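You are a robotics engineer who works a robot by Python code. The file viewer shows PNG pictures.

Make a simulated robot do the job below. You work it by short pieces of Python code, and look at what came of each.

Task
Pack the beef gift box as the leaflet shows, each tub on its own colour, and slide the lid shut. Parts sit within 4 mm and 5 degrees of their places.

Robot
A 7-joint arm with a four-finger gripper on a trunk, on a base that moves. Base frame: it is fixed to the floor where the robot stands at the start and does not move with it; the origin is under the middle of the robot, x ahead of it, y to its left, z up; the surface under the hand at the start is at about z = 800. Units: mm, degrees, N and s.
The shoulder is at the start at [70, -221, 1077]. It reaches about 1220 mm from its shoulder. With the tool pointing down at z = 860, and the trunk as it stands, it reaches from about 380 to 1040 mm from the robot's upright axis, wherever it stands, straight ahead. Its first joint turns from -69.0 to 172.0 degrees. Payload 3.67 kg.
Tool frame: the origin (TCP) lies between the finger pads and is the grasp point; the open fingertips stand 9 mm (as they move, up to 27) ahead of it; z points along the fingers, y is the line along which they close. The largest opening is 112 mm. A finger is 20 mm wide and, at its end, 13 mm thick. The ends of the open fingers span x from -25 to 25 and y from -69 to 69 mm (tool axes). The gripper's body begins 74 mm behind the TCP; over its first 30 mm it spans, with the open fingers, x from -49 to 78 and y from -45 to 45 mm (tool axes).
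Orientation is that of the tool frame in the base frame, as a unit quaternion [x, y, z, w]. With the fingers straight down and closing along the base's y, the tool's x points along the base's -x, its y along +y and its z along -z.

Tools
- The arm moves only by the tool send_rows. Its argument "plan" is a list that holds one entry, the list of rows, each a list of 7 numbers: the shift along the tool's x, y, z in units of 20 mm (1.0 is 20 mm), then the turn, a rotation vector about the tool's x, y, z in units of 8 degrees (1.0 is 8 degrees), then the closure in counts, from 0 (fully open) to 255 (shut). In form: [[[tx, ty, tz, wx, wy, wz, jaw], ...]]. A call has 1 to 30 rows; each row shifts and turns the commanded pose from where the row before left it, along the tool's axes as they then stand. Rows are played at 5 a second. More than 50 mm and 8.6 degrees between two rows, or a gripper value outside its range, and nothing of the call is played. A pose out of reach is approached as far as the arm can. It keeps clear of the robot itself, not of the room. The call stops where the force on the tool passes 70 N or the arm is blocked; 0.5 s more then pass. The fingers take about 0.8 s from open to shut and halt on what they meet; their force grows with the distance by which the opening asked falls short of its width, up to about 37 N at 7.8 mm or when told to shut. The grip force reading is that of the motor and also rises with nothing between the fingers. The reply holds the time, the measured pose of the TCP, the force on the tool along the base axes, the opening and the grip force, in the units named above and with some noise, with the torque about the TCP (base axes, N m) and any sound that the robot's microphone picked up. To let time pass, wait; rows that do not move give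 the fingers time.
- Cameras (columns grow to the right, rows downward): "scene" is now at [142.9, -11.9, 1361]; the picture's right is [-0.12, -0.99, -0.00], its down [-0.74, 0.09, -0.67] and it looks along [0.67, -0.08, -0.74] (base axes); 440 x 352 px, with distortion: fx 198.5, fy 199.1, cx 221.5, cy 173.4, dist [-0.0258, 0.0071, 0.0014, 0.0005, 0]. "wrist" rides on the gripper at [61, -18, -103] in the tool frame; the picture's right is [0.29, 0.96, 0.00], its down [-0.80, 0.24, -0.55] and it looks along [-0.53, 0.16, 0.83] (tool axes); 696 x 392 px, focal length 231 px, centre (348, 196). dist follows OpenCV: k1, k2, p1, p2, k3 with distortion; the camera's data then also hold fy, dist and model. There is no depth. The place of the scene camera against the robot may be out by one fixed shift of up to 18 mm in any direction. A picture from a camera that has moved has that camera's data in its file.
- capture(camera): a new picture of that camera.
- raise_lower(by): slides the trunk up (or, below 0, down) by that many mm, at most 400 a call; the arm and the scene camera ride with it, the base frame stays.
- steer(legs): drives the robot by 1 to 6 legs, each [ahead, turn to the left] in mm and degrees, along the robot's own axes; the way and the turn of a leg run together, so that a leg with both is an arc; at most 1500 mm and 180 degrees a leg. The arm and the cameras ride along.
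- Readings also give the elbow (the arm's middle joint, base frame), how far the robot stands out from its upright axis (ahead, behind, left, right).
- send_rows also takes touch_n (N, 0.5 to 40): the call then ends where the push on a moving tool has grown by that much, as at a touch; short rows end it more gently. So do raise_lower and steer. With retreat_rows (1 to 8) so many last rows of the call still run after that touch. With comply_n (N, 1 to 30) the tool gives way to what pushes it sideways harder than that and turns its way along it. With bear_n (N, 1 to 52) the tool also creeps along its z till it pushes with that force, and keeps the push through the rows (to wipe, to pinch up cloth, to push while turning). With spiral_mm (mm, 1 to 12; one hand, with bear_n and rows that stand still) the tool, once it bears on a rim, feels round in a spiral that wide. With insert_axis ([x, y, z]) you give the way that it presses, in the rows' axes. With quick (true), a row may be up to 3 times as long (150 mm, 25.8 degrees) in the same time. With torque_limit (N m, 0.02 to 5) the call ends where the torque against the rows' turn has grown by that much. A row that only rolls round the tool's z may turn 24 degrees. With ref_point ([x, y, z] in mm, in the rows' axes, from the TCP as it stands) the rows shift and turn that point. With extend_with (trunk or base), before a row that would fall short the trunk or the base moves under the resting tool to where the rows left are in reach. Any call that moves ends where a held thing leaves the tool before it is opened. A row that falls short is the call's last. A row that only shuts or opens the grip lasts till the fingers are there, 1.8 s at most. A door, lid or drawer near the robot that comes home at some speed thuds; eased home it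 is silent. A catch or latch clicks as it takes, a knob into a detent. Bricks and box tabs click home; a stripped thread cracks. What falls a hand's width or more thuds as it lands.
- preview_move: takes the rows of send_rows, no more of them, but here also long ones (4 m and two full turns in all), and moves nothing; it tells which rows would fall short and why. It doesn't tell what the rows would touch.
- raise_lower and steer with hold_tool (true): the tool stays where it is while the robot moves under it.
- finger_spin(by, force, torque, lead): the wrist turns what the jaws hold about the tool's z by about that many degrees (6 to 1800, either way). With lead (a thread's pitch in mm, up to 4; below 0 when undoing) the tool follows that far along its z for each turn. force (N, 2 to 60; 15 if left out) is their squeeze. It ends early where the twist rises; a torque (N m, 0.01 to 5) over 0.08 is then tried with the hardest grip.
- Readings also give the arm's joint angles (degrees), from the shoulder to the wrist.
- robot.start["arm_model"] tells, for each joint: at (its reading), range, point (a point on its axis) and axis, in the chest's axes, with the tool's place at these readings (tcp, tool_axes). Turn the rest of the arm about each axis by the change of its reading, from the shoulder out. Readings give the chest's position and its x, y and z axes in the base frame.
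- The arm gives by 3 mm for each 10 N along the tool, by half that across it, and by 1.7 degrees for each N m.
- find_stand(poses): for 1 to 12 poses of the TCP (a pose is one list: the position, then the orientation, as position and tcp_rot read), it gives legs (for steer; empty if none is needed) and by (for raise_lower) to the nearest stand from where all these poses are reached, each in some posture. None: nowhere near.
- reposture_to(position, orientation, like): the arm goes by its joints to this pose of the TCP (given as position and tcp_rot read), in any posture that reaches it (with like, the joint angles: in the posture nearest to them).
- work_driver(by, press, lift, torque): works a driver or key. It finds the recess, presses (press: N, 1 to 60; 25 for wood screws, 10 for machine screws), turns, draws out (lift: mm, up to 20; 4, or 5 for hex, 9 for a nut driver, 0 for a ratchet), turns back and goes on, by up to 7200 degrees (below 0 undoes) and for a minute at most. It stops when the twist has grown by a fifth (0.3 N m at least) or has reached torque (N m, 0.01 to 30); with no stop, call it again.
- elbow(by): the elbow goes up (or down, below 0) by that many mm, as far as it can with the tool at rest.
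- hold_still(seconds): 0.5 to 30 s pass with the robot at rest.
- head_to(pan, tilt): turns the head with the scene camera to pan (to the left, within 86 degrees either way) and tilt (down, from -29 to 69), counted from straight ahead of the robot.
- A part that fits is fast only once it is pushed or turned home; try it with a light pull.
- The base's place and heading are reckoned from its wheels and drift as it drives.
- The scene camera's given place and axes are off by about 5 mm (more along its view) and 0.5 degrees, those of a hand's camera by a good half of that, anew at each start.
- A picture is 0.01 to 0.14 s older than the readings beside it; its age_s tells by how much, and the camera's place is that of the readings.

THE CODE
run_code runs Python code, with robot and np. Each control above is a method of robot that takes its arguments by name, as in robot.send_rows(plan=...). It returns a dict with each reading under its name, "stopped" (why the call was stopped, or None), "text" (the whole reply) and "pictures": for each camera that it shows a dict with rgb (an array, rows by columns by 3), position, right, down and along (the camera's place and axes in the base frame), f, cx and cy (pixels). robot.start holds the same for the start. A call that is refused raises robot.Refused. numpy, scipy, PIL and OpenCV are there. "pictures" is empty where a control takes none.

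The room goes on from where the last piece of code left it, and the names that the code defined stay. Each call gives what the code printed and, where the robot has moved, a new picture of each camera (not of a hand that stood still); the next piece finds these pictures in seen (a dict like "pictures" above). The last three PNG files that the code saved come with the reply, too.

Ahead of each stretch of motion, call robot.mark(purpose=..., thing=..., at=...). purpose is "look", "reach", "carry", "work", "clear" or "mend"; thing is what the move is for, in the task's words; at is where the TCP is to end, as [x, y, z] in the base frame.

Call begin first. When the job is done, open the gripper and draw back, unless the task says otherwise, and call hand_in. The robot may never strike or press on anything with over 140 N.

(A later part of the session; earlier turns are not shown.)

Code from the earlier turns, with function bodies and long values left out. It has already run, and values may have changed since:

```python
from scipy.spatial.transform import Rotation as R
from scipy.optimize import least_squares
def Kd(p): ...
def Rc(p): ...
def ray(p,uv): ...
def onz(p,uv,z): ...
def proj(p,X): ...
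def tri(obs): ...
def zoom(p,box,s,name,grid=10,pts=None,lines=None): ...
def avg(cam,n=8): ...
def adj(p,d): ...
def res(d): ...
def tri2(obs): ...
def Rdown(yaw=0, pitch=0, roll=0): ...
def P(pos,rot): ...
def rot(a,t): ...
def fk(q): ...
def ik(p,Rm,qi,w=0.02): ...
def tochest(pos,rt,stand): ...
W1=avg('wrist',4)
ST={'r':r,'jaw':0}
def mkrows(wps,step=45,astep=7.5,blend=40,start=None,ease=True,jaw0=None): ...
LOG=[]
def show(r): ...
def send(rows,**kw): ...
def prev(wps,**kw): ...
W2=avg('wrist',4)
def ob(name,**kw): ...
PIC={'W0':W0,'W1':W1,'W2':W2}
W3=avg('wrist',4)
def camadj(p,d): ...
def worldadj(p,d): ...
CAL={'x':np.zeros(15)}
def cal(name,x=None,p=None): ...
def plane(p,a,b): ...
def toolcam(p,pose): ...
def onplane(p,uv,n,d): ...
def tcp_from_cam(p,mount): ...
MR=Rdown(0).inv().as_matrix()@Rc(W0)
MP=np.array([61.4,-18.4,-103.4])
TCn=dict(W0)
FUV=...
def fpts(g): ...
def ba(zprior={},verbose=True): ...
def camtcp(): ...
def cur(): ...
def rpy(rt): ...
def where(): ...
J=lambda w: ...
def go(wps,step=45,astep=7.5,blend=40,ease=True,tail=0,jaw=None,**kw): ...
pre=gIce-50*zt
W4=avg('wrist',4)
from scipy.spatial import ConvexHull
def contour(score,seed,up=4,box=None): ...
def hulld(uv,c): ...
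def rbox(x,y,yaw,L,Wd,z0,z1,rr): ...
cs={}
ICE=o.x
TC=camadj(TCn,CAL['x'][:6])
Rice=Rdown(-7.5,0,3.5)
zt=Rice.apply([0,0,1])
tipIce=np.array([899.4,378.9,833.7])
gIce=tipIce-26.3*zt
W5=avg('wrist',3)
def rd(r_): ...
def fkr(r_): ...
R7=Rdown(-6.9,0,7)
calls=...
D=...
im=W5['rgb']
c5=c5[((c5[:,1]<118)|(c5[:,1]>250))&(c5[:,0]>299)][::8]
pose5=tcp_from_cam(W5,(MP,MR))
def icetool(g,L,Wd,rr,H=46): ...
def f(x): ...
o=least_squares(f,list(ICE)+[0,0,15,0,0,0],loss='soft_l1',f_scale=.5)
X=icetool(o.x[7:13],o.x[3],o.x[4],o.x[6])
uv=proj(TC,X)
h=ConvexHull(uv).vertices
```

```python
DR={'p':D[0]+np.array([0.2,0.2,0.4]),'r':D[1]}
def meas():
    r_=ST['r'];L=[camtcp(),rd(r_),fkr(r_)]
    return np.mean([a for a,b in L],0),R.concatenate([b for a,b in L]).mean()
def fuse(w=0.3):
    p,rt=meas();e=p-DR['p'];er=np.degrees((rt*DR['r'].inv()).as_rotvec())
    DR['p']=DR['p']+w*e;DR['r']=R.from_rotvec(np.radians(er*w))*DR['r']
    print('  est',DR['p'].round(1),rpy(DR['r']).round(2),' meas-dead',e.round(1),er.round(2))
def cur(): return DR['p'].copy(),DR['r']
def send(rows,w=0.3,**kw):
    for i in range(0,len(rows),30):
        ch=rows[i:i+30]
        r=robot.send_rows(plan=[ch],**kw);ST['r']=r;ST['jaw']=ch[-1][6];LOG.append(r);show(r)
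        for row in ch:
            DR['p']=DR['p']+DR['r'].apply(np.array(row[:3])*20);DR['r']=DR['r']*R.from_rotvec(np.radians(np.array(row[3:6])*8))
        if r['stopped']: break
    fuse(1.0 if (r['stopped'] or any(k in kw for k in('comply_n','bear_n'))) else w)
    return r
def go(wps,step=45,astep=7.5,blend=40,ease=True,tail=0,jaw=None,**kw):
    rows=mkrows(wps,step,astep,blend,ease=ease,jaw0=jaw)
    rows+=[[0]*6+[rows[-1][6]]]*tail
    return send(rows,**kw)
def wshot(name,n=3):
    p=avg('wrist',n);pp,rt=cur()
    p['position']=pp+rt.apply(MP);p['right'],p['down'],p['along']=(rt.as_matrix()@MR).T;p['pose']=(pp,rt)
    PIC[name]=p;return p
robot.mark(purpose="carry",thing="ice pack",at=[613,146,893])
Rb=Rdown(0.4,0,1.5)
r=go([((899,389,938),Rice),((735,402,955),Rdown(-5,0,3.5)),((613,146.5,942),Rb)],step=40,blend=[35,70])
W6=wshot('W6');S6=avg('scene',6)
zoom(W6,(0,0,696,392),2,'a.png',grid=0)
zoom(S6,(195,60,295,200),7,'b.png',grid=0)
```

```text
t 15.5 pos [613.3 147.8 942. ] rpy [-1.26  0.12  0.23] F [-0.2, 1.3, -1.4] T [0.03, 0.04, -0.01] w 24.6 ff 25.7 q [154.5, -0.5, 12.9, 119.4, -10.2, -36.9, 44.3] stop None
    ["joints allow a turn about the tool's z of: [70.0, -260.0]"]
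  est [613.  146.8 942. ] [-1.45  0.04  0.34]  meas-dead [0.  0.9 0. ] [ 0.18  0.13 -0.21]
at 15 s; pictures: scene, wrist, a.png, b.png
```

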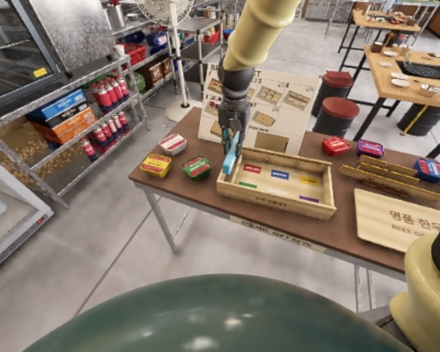

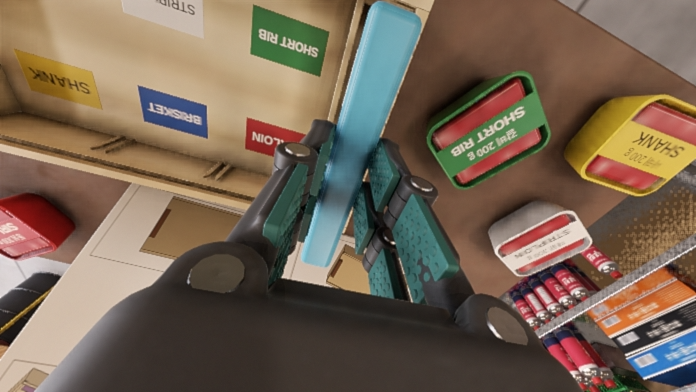

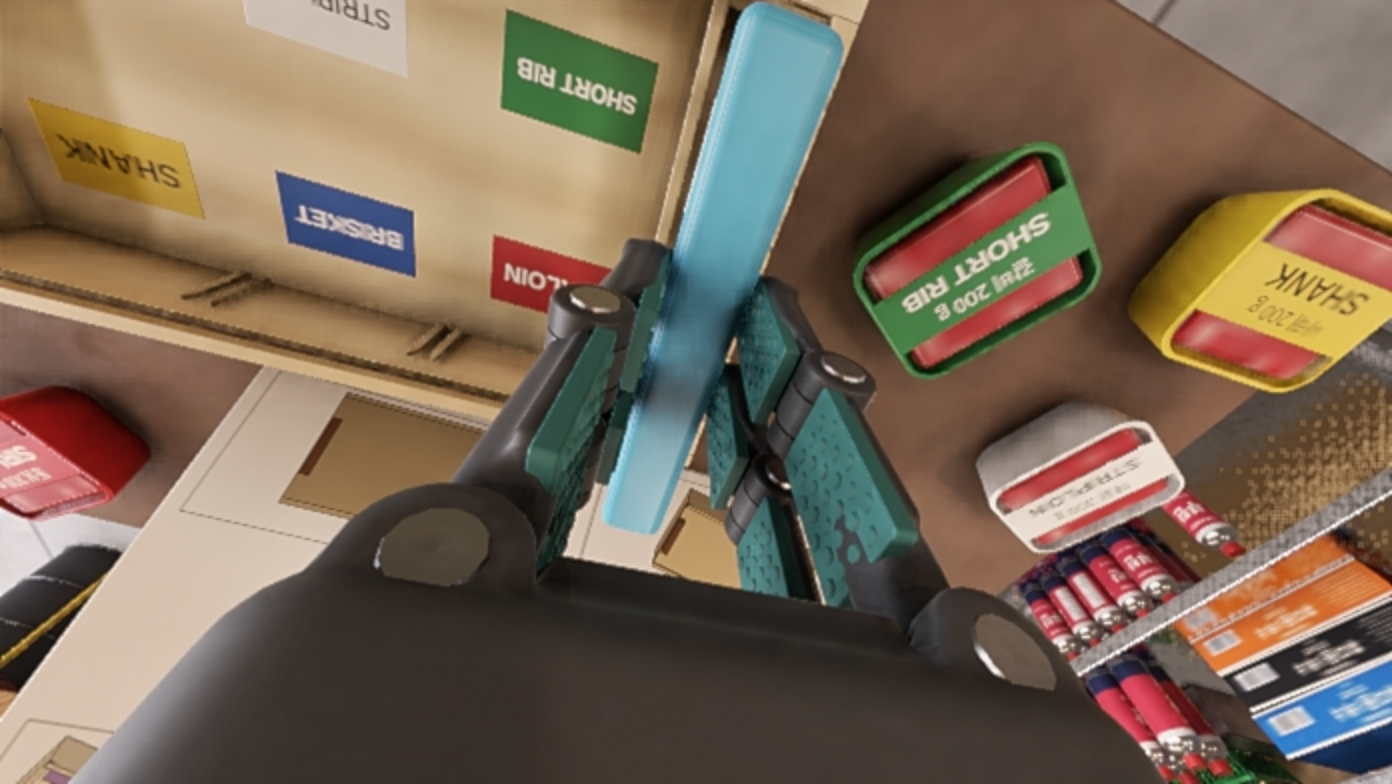

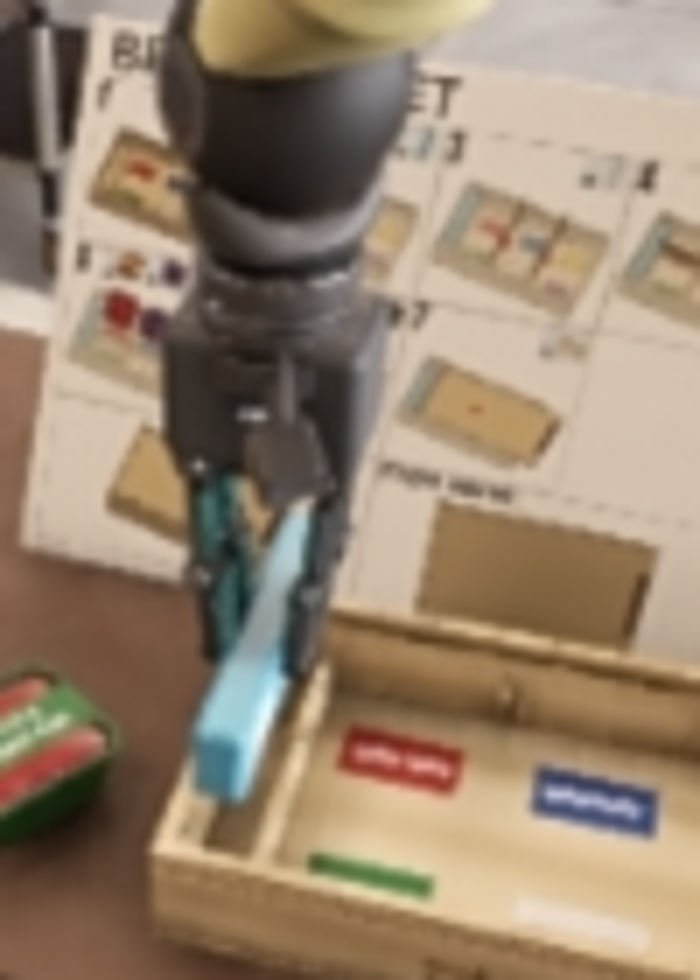

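```python
from scipy.ndimage import map_coordinates, gaussian_filter1d
def samp(im,uv):
    uv=np.asarray(uv);return np.stack([map_coordinates(im[...,c],[uv[...,1],uv[...,0]],order=1,mode='nearest') for c in range(3)],-1)
LAB={'green':(-1,1),'white':(-1,0),'purple':(-1,-1),'red':(1,1),'blue':(1,0),'yellow':(1,-1)}
# box params: x,y,z(floor),yaw, px,py, lx,ly
BOX=np.array([612.3,-26.4,804.4,0.25,93.5,103.0,35.2,63.6])
def b2w(X,B=None):
    B=BOX if B is None else B
    return R.from_euler('z',B[3],degrees=True).apply(np.array(X,float))+B[:3]
def w2b(X,B=None):
    B=BOX if B is None else B
    return R.from_euler('z',-B[3],degrees=True).apply(np.array(X,float)-B[:3])
def labq(k,B):
    i,j=LAB[k];return np.array([(i*B[4]/2+a*B[6]/2,j*B[5]+b*B[7]/2,0) for a,b in((-1,-1),(-1,1),(1,1),(1,-1))])
def iscol(k,c):
    r,g,b=c
    return {'green':g>r+15 and g>b+15,'red':r>2*g and r>70,'blue':b>r+20 and b>g+12,'purple':r>g+12 and b>g+15,'yellow':b<0.42*g and g>0.65*r and r>110,'white':r>170 and b>0.80*r}[k]
def iswood(c):
    r,g,b=c;return r>95 and .68*r<g<.95*r and .36*r<b<.80*r
def labedges(p,B=None,rng=4):
    B=BOX if B is None else B
    im=p['rgb'];H,Wd=im.shape[:2];E=[]
    for k in LAB:
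        q=proj(p,b2w(labq(k,B),B))
        if ((b2w(labq(k,B),B)-p['position'])@p['along']).min()<20: continue
        for e in range(4):
            a,b=q[e],q[(e+1)%4];L=np.linalg.norm(b-a);t=(b-a)/L;n=np.array([t[1],-t[0]])
            if n@(a-q.mean(0))<0:n=-n
            for s in np.arange(3.5,L-3.5,2.5):
                c=a+t*s
                if not(rng+3<c[0]<Wd-rng-4 and rng+3<c[1]<H-rng-4):continue
                d=np.arange(-rng-2,rng+2.01,.25)
                pr=np.mean([samp(im,c+d[:,None]*n+o*t) for o in(-.8,0,.8)],0)
                if k=='white': sig=pr[:,2]
                elif k=='yellow': sig=pr[:,2]
                else: sig=pr@[.3,.59,.11]
                g=np.abs(gaussian_filter1d(sig,2,order=1));i=8+np.argmax(g[8:-8])
                if i<=8 or i>=len(d)-9 or g[i]<.8:continue
                if not(iscol(k,pr[i-8]) and iswood(pr[min(i+9,len(d)-1)])):continue
                w=g[i-4:i+5]**2;E.append((k,e,c+n*(d[i-4:i+5]@w/w.sum())))
    return E
def edgeres(p,E,B):
    Q={k:proj(p,b2w(labq(k,B),B)) for k in set(e[0] for e in E)};r=[]
    for k,e,c in E:
        q=Q[k];a,b=q[e],q[(e+1)%4];t=(b-a)/np.linalg.norm(b-a);r.append(t[0]*(c-a)[1]-t[1]*(c-a)[0])
    return np.array(r)
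EDG={n:labedges(cal(n)) for n in('W1','W2','W6')}
def posadj(p,d):
    # tool pose error d about the TCP
    pp=tcp_from_cam(p,(MP,MR))[0];Q=R.from_rotvec(np.radians(d[3:6])).as_matrix();q=dict(p)
    q['position']=pp+d[:3]+Q@(p['position']-pp);q['right'],q['down'],q['along']=(Q@Rc(p)).T;return q
def boxba():
    ns=list(EDG)
    def rs(x):
        B=x[:8];r=[]
        for i,n in enumerate(ns):
            d=x[19+6*i:25+6*i];r+=list(edgeres(camadj(posadj(PIC[n],d),x[8:14]),EDG[n],B)/.6);r+=list(d[:3]/.6)+list(d[3:]/.1)
        e=proj(camadj(TCn,x[8:14]),fpts(x[14:19]))-FUV
        r+=list(np.ravel(e)/.6)+[(x[14]-24.7)/.7,(x[15]-5)/.7,(x[16]-8.5)/1,(x[17]-56)/.5]+list(x[8:11]/2)+list(x[11:14]/.25)
        return np.array(r)
    o=least_squares(rs,np.r_[BOX,CAL['x'][:6],CAL['x'][15:20],np.zeros(6*len(ns))],loss='soft_l1',f_scale=1.5)
    sd=np.sqrt(np.diag(np.linalg.inv(o.jac.T@o.jac)))
    print('box',o.x[:8].round(2),sd[:8].round(2));print('cam',o.x[8:14].round(2),sd[8:14].round(2),o.x[14:19].round(1))
    for i,n in enumerate(ns):
        d=o.x[19+6*i:25+6*i];print(n,len(EDG[n]),d.round(2),'rms',edgeres(camadj(posadj(PIC[n],d),o.x[8:14]),EDG[n],o.x[:8]).std().round(2))
    return o.x
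np.set_printoptions(suppress=True,linewidth=200)
xb=boxba()
zoom(W6,(0,0,360,220),4,'a.png',pts=[e[2] for e in EDG['W6']])
```

```text
box [613.43 -26.25 806.1    0.42  92.68 102.8   35.56  63.41] [0.76 0.52 1.4  0.11 0.23 0.25 0.11 0.18]
cam [ 1.8  -0.66  0.95  0.13 -0.12 -0.1 ] [0.26 0.58 1.17 0.12 0.09 0.08] [ 24.6   5.    8.2  56.1 -36.7]
W1 163 [ 0.08  0.02 -0.02  0.01 -0.01  0.11] rms 0.18
W2 296 [-0.49  0.32  0.52 -0.19 -0.04 -0.01] rms 0.28
W6 298 [ 0.39 -0.35 -0.5  -0.   -0.06 -0.09] rms 0.17
at 15 s; pictures: a.png
```

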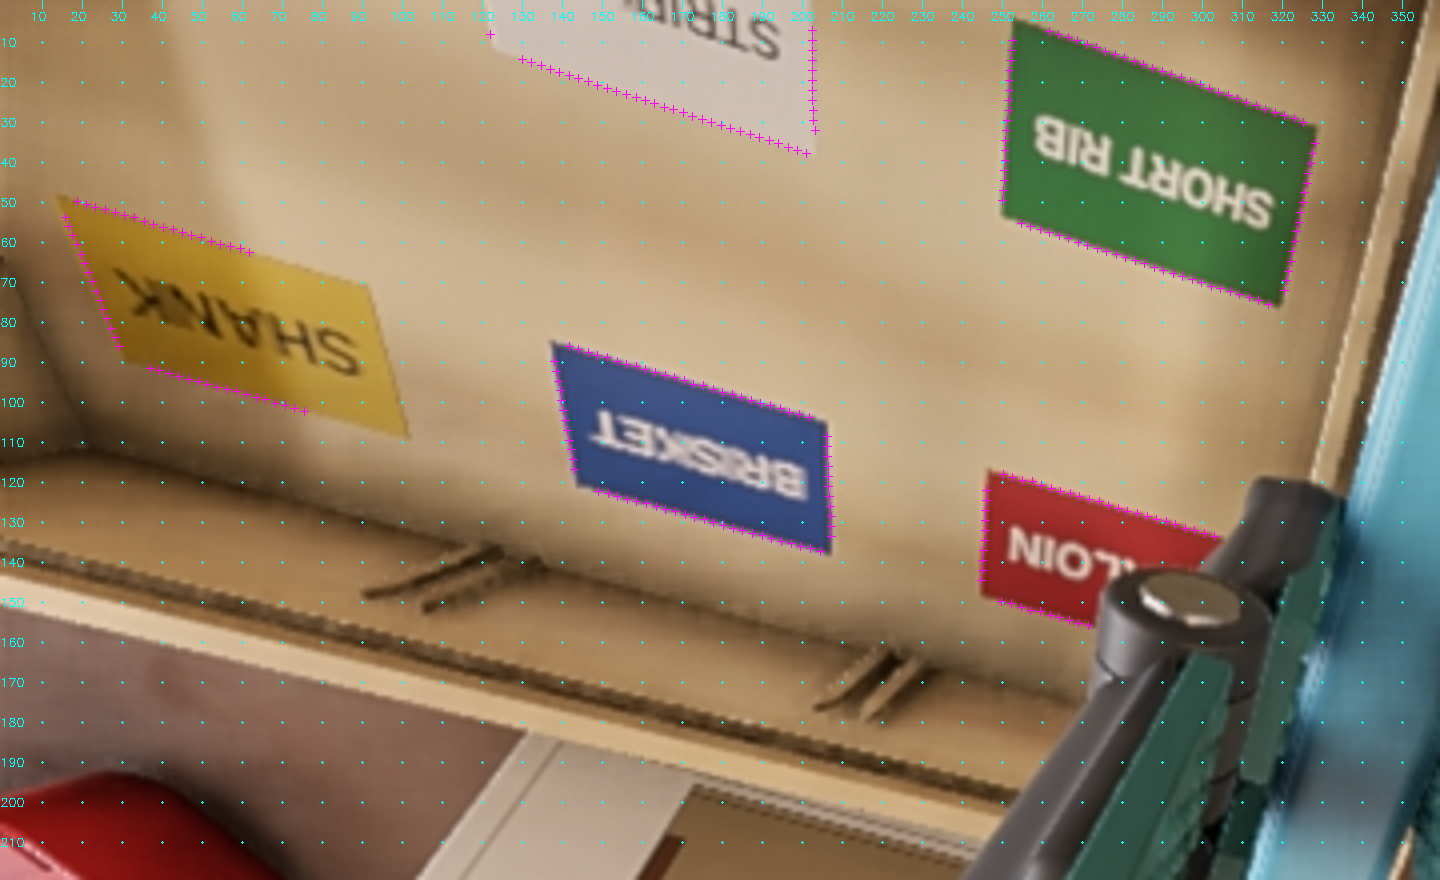

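```python
def adopt(xb):
    global BOX,TC,REF
    BOX=xb[:8].copy();CAL['x'][:6]=xb[8:14];CAL['x'][15:20]=xb[14:19];TC=camadj(TCn,xb[8:14])
    REF={n:camadj(posadj(PIC[n],xb[19+6*i:25+6*i]),xb[8:14]) for i,n in enumerate(EDG)}
adopt(xb)
def inbox(p,B=None):
    B=BOX if B is None else B
    q=dict(p);q['position']=w2b(p['position'],B);q['right'],q['down'],q['along']=(R.from_euler('z',-B[3],degrees=True).as_matrix()@Rc(p)).T;return q
b1,b2,b6=[inbox(REF[n]) for n in('W1','W2','W6')]
T=lambda *o:print(*[np.round(a,1).tolist() for a in tri(o)])
print('rim NL',end=' ');T((b1,(599.3,184.2)),(b2,(494.7,81.2)))
print('rim FR',end=' ');T((b1,(368,137.3)),(b2,(111.8,112.8)))
print('rim FR in',end=' ');T((b1,(371,133.5)),(b2,(111.3,106.3)))
print('floor FR',end=' ');T((b6,(22,112)),(b2,(156.5,99.3)))
print('part N',end=' ');T((b1,(571,166.5)),(b2,(444.5,67.5)))
print('partition base',onz(b2,[(435,65),(366.3,183.5)],0).round(1).tolist(),onz(b1,[(556.5,158),(497,198.5)],0).round(1).tolist())
print('left wall base',onz(b2,[(459.5,79),(386.7,191)],0).round(1).tolist())
for z in (30,32,34): print('partition top',z,onz(b2,[(444.3,67.5),(448,71.5),(368.5,194.5),(372.3,195)],z).round(1).tolist(),onz(b6,[(354.5,0),(358.5,3),(327,118),(333,120)],z).round(1).tolist())
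print('rim',onz(b2,[(494.7,81.2),(483,85.5),(394.6,219.8),(392.5,213.5),(324,0),(356,0)],59.5).round(1).tolist())
print('far wall base',onz(b6,[(22,112),(100,131),(160,146.5),(272,175)],0).round(1).tolist())
zoom(W6,(0,90,280,215),5,'a.png')
zoom(W1,(440,0,570,150),8,'b.png')
zoom(W6,(320,0,450,140),8,'c.png')
```

```text
rim NL [-98.3, 196.4, 58.3] [[-0.0, 0.0], [0.0, -0.1]]
rim FR [97.6, -158.4, 60.6] [[0.2, -0.6], [0.2, 1.0]]
rim FR in [90.6, -158.8, 59.8] [[0.2, -0.7], [0.2, 1.0]]
floor FR [91.5, -153.0, 0.1] [[-0.0, -0.2], [-0.0, 0.1]]
part N [-88.7, 151.8, 34.4] [[0.2, -0.2], [-0.1, 0.5]]
partition base [[-89.4, 151.9, 0.0], [90.7, 151.3, 0.0]] [[-89.0, 151.9, 0.0], [30.9, 152.2, 0.0]]
left wall base [[-89.4, 188.2, 0.0], [89.5, 187.6, 0.0]]
partition top 30 [[-89.5, 153.0, 30.0], [-88.0, 159.1, 30.0], [91.3, 153.3, 30.0], [89.7, 158.9, 30.0]] [[-85.9, 150.4, 30.0], [-85.2, 153.5, 30.0], [-2.6, 151.1, 30.0], [-2.5, 156.6, 30.0]]
partition top 32 [[-89.3, 152.3, 32.0], [-87.8, 158.3, 32.0], [90.2, 152.6, 32.0], [88.6, 158.1, 32.0]] [[-85.7, 150.4, 32.0], [-85.0, 153.6, 32.0], [-3.2, 151.2, 32.0], [-3.1, 156.6, 32.0]]
partition top 34 [[-89.1, 151.6, 34.0], [-87.7, 157.6, 34.0], [89.1, 151.9, 34.0], [87.5, 157.4, 34.0]] [[-85.5, 150.5, 34.0], [-84.7, 153.6, 34.0], [-3.7, 151.2, 34.0], [-3.6, 156.6, 34.0]]
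rim [[-98.1, 195.8, 59.5], [-90.2, 188.0, 59.5], [97.8, 196.4, 59.5], [89.3, 187.9, 59.5], [-86.1, 17.5, 59.5], [-97.4, 42.5, 59.5]]
far wall base [[91.8, -153.2, 0.0], [90.0, -79.8, 0.0], [89.6, -19.6, -0.0], [88.2, 103.6, 0.0]]
at 15 s; pictures: a.png, b.png, c.png
```

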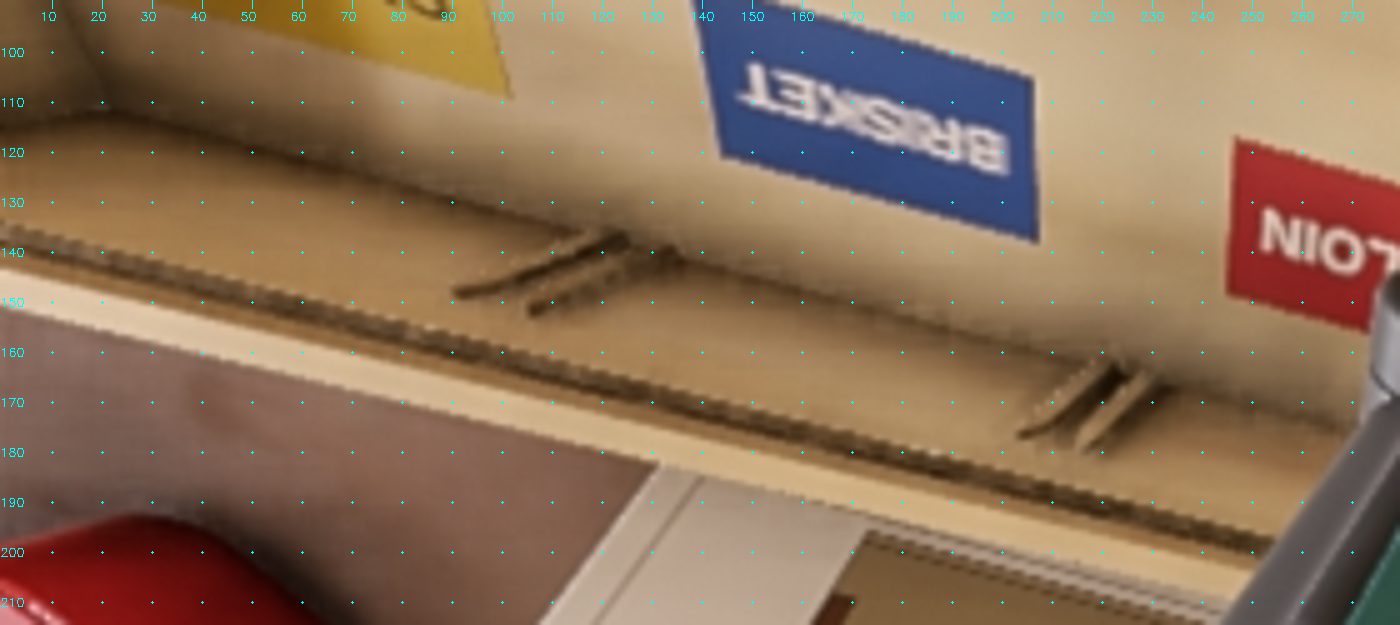

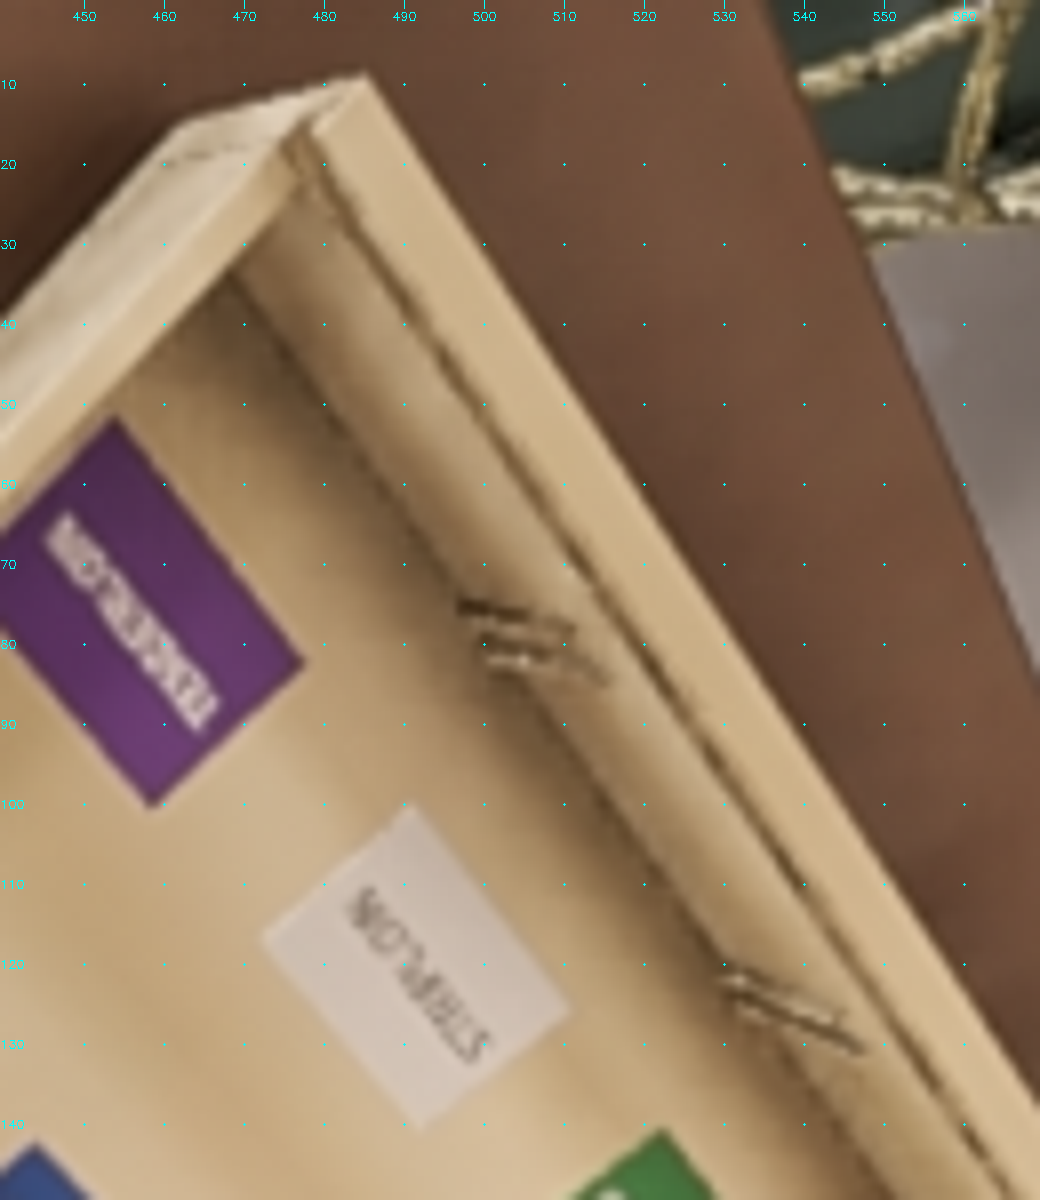

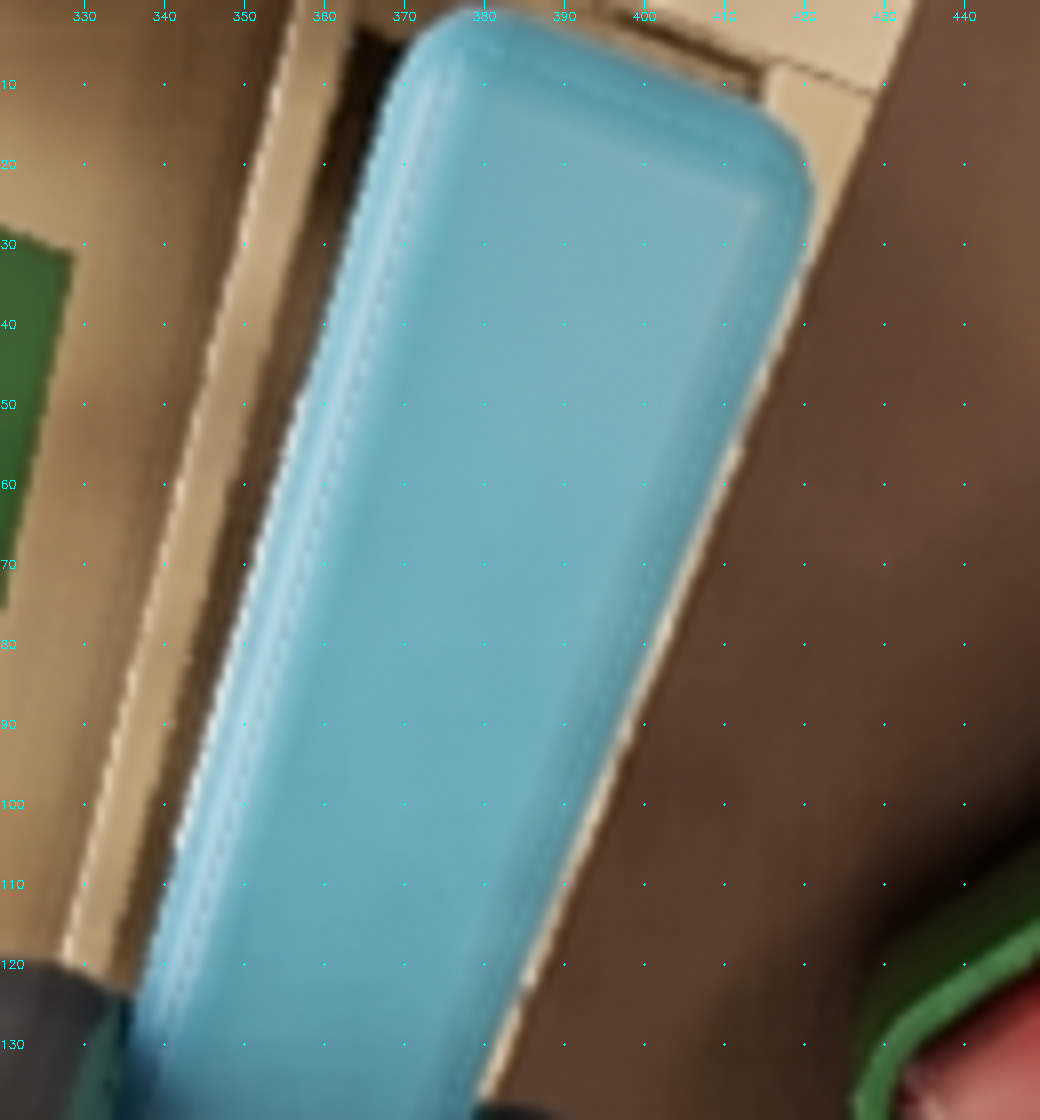

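```python
DR['p']+=np.array([0.3,-0.3,-0.3])
tgt=b2w([0,173,0]);Rb=Rdown(BOX[3],0,1.5)
tp=np.array([tgt[0],tgt[1],BOX[2]+59.5+2])-Rb.apply([0,0,26.3])+[0,-0.2,0]
print(tp)
robot.mark(purpose="carry",thing="ice pack",at=list(map(float,tp)))
r=go([(tp+[0,0,20],Rb),(tp,Rb)],step=6,touch_n=4)
W7=wshot('W7')
zoom(W7,(200,0,520,280),4,'a.png',grid=0)
```

```text
[612.15504759 147.22930591 893.8935501 ]
t 18.0 pos [611.2 148.1 893.6] rpy [-1.26  0.12  0.46] F [-0.2, -0.1, -1.3] T [-0.03, 0.0, -0.01] w 24.6 ff 25.8 q [150.2, -1.6, 12.4, 120.3, -11.1, -31.6, 44.8] stop None
    ["joints allow a turn about the tool's z of: [60.0, -270.0]"]
  est [611.9 147.2 893.9] [-1.45  0.03  0.47]  meas-dead [-1. -0. -0.] [0.17 0.1  0.17]
at 18 s; pictures: scene, wrist, a.png
```

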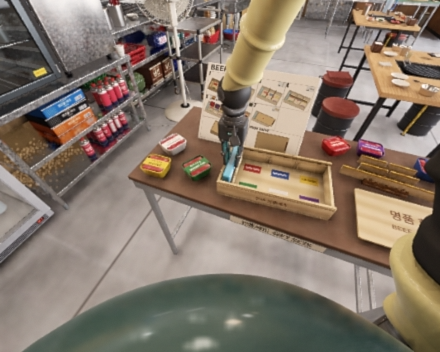

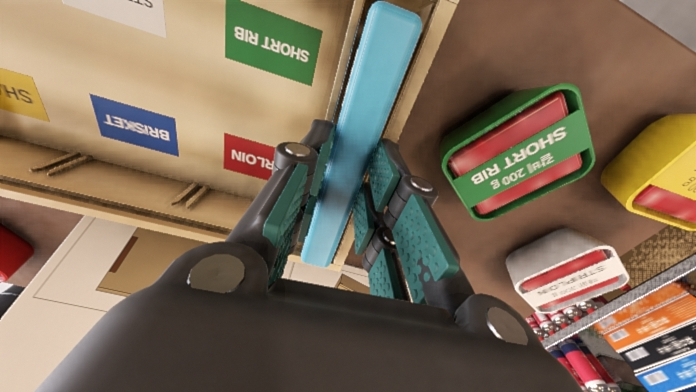

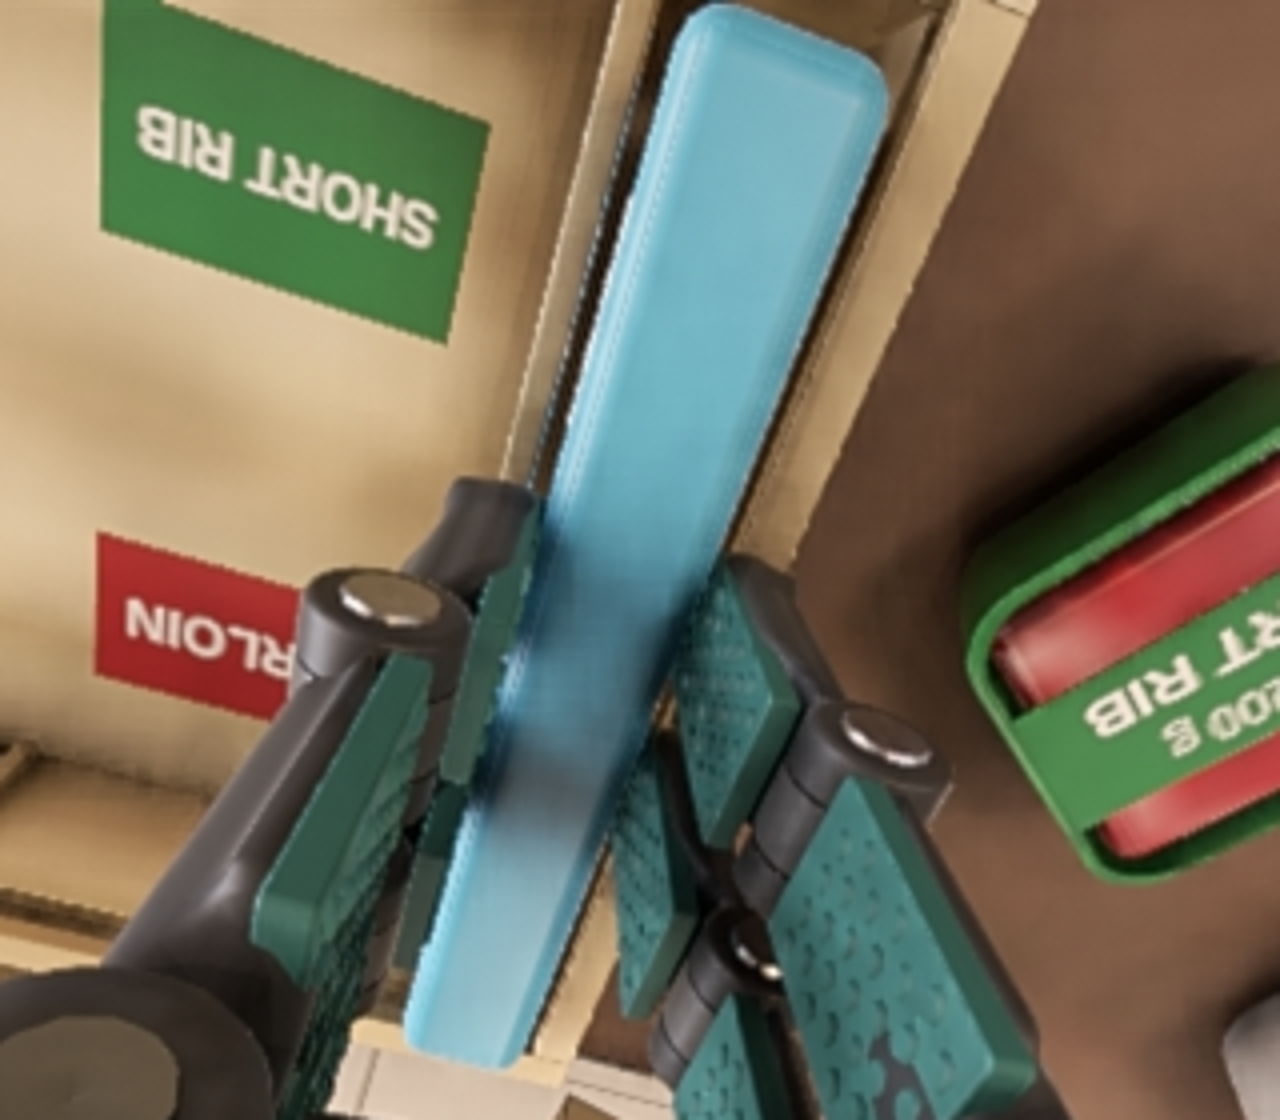

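```python
robot.mark(purpose="clear",thing="ice pack",at=[612,147,935])
r=send([[0]*6+[J(31)]]*2)
W8=wshot('W8',2)
Rd=Rdown(80.5)
robot.mark(purpose="reach",thing="short divider",at=[756.4,-392,851])
r=go([((612,140,945),Rdown(2)),((690,-200,965),Rdown(55)),((756.4,-392,925),Rd)],step=45,blend=[30,100])
W9=wshot('W9');S9=avg('scene',6)
zoom(W8,(200,0,520,280),3,'a.png',grid=0)
zoom(W9,(0,0,696,392),2,'b.png',grid=0)
zoom(S9,(200,120,350,230),7,'c.png',grid=0)
```

```text
t 18.7 pos [611.4 148.  893.6] rpy [-1.26  0.12  0.46] F [-0.5, 0.3, 0.3] T [-0.02, -0.03, 0.0] w 30.8 ff 0.1 q [150.2, -1.6, 12.4, 120.3, -11.1, -31.6, 44.8] stop None
    ['mean force: [0.03, 0.19, -0.45]', "joints allow a turn about the tool's z of: [60.0, -270.0]"]
  est [611.7 147.2 893.9] [-1.41  0.05  0.51]  meas-dead [-0.5 -0.1 -0. ] [0.12 0.06 0.12]
t 22.7 pos [ 755.2 -390.   928.8] rpy [ 0.13  0.34 80.59] F [-0.2, 0.0, -0.6] T [-0.04, 0.03, 0.0] w 30.8 ff 0.1 q [168.4, 37.4, -30.3, 108.8, -35.4, -45.8, -71.0] stop None
    ["joints allow a turn about the tool's z of: [320.0, -100.0]"]
  est [ 756.  -391.7  926. ] [ 0.03  0.07 80.51]  meas-dead [-1.4  1.1  3.4] [-0.22  0.15  0.04]
at 23 s; pictures: scene, wrist, a.png, b.png, c.png
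```

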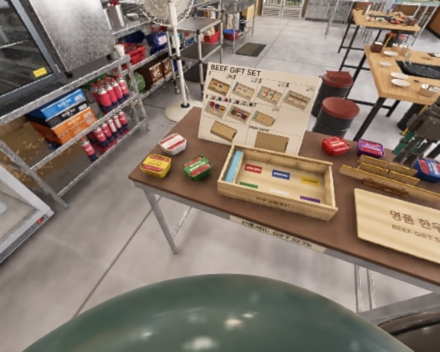

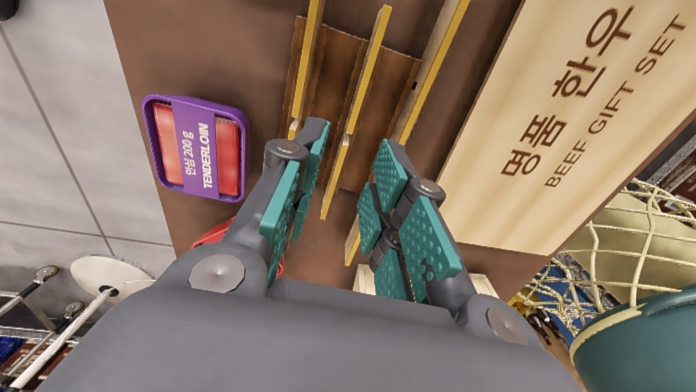

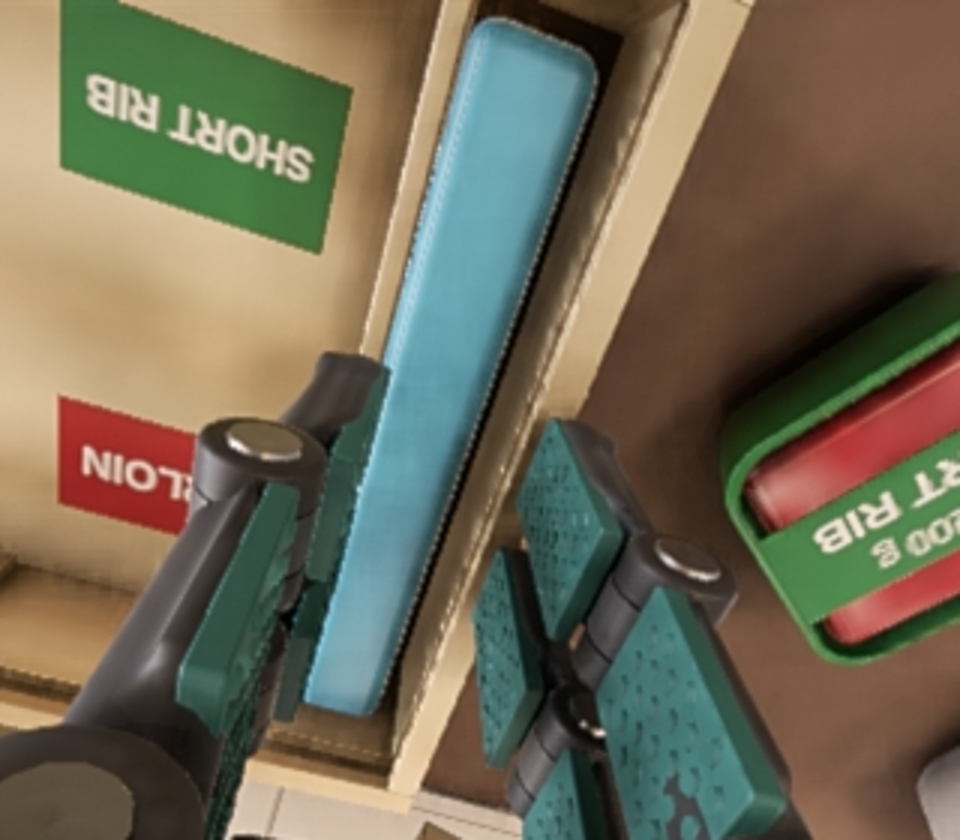

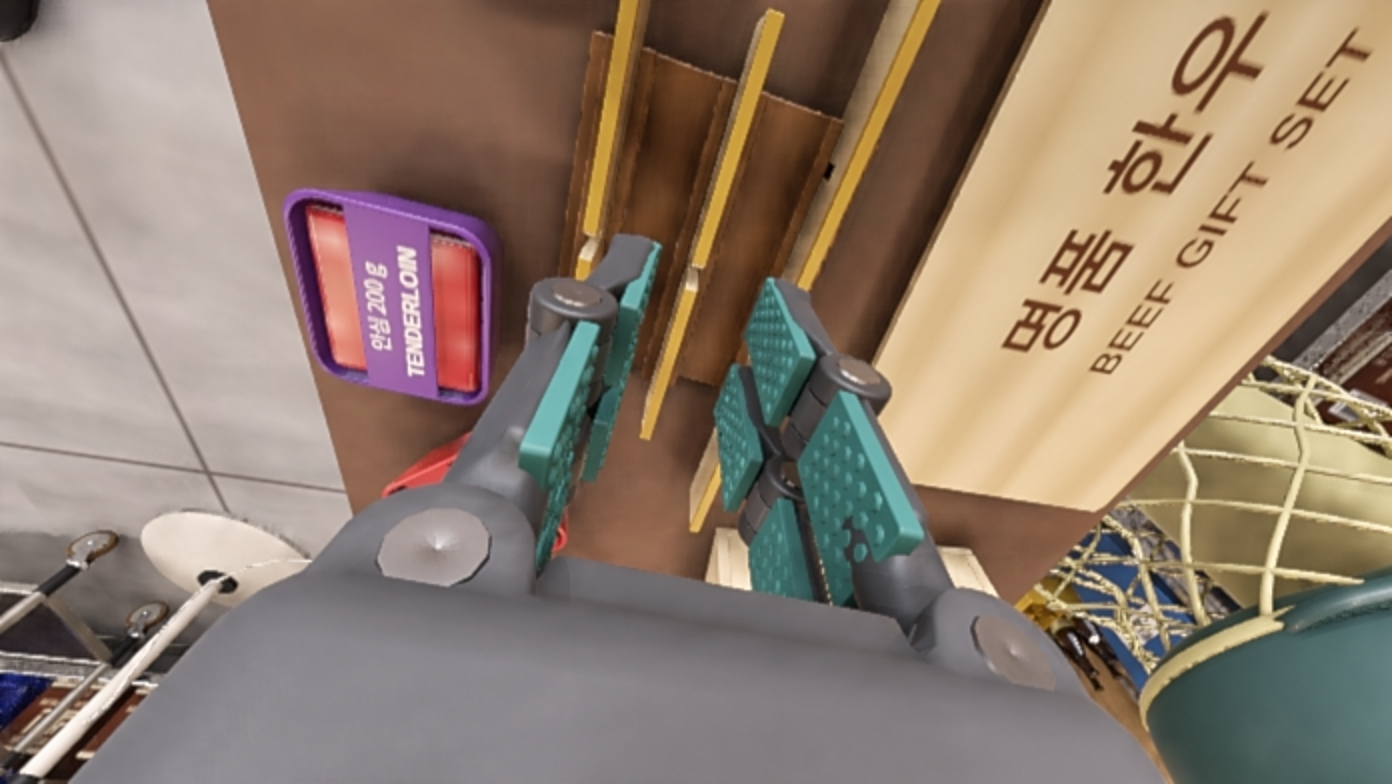

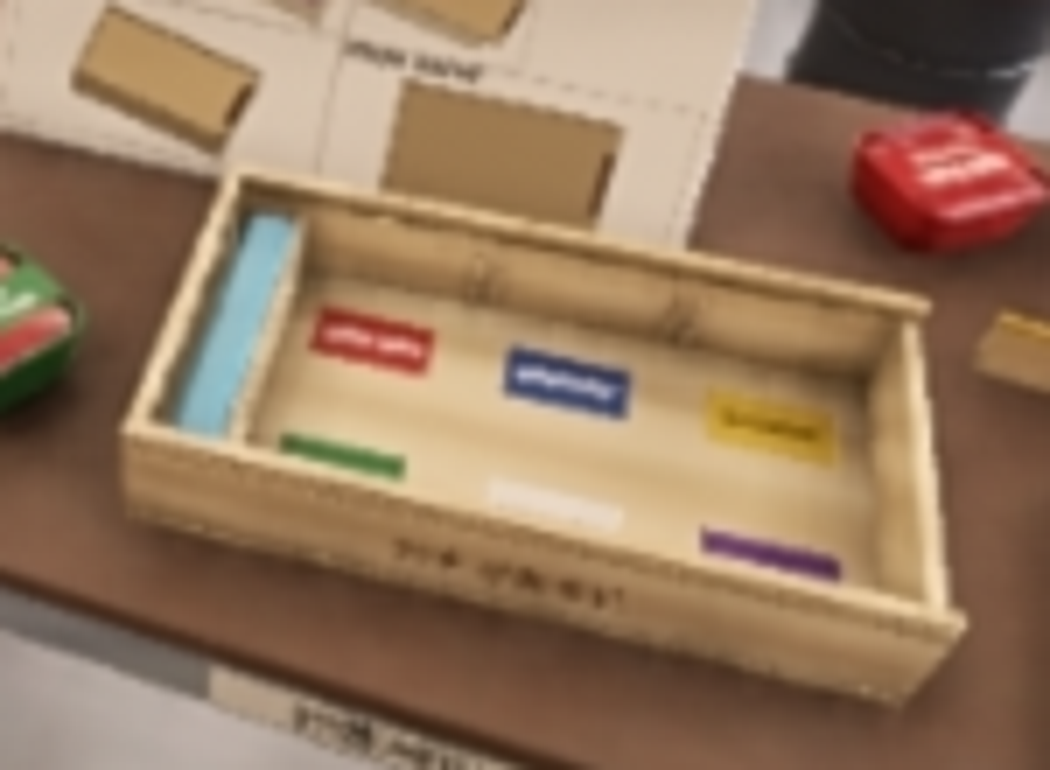

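```python
fuse(0.7);W9=wshot('W9')
def locate(p,fixB=None,sig=(1.0,.15),verbose=True):
    """refine the tool pose of picture p against the box labels"""
    q=camadj(p,CAL['x'][:6]);E=labedges(q,rng=5)
    f=lambda d:np.r_[edgeres(camadj(posadj(p,d),CAL['x'][:6]),E,BOX)/.6,d[:3]/sig[0],d[3:]/sig[1]]
    o=least_squares(f,np.zeros(6),loss='soft_l1',f_scale=1.5)
    if verbose: print('locate',len(E),o.x.round(2),'rms',(o.fun[:-6].std()*.6).round(2))
    return camadj(posadj(p,o.x),CAL['x'][:6]),o.x,E
q8,d8,E8=locate(W8);b8=inbox(q8)
im=W8['rgb'];c8=contour(im[...,2]-im[...,0]-8,(370,50));c8=c8[((c8[:,1]<118)|(c8[:,0]>328))][::8]
o=least_squares(lambda x:hulld(proj(b8,rbox(x[0],x[1],x[2],160.5,24,0,x[3],5.3)),c8),[0,173,0,46],loss='soft_l1',f_scale=.5);print('ice in box',o.x.round(1))
zoom(W9,(280,0,480,140),7,'a.png')
zoom(W9,(290,130,400,280),7,'b.png')
```

```text
est [ 755.3 -391.2  927.7] [ 0.09  0.19 80.53]  meas-dead [-1.   0.7  2.4] [-0.15  0.11  0.03]
locate 273 [-0.41  2.74 -0.06 -0.   -0.08  0.29] rms 0.16
ice in box [ -0.6 168.6  -0.6  40.3]
at 23 s; pictures: a.png, b.png
```

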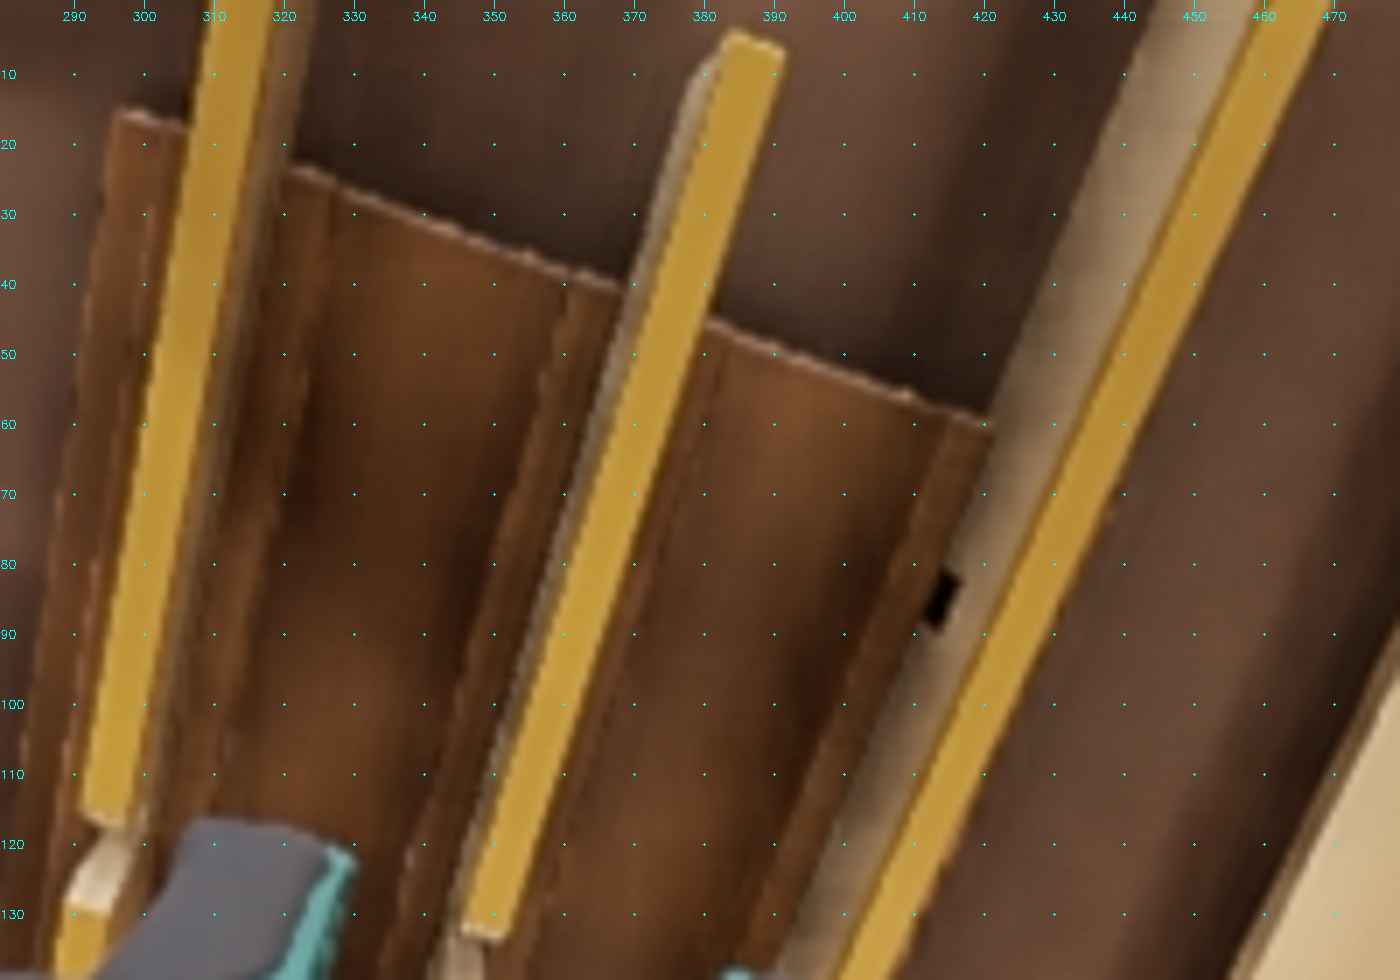

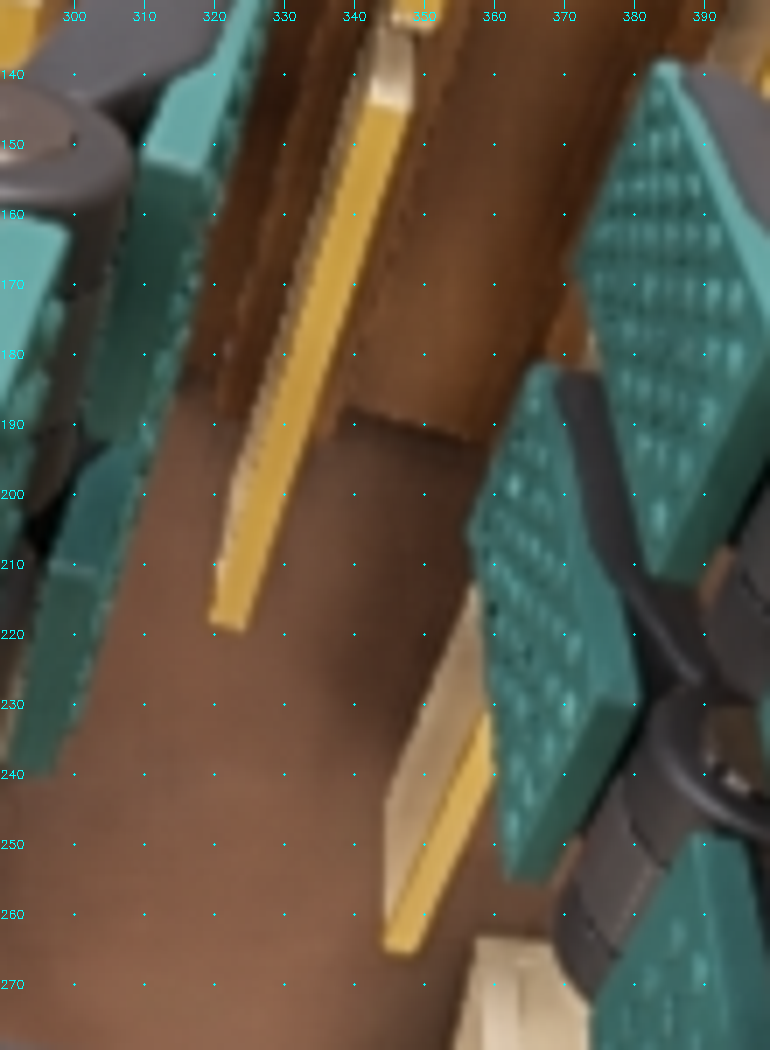

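```python
q7,d7,E7=locate(W7);q6,d6,E6=locate(W6)
print(W7['pose'][0],W8['pose'][0])
d=np.abs(W7['rgb']-W8['rgb']).mean(2)
zoom(np.dstack([np.clip(d*4,0,255)]*3),(0,0,696,392),2,'a.png',grid=0)
X=rbox(o.x[0],o.x[1],o.x[2],160.5,24,0,o.x[3],5.3);uv=proj(b8,X);h=ConvexHull(uv).vertices
X2=rbox(0,170.5,0,160.5,24,0,46,5.3);uv2=proj(b8,X2);h2=ConvexHull(uv2).vertices
L=[proj(b8,[(-90,y,z),(90,y,z)]) for y,z in((152,33.5),(158,33.5),(188,59.5),(196,59.5))]
zoom(W8,(280,0,480,280),4.5,'b.png',grid=0,lines=[uv2[np.r_[h2,h2[0]]]]+L,pts=c8)
```

```text
locate 289 [-0.31 -0.71  0.24  0.02 -0.1   0.24] rms 0.23
locate 300 [ 0.35 -0.35 -0.54 -0.01 -0.08 -0.09] rms 0.32
[611.86881918 147.22896206 893.89122616] [611.71139462 147.21201764 893.88447164]
at 23 s; pictures: a.png, b.png
```

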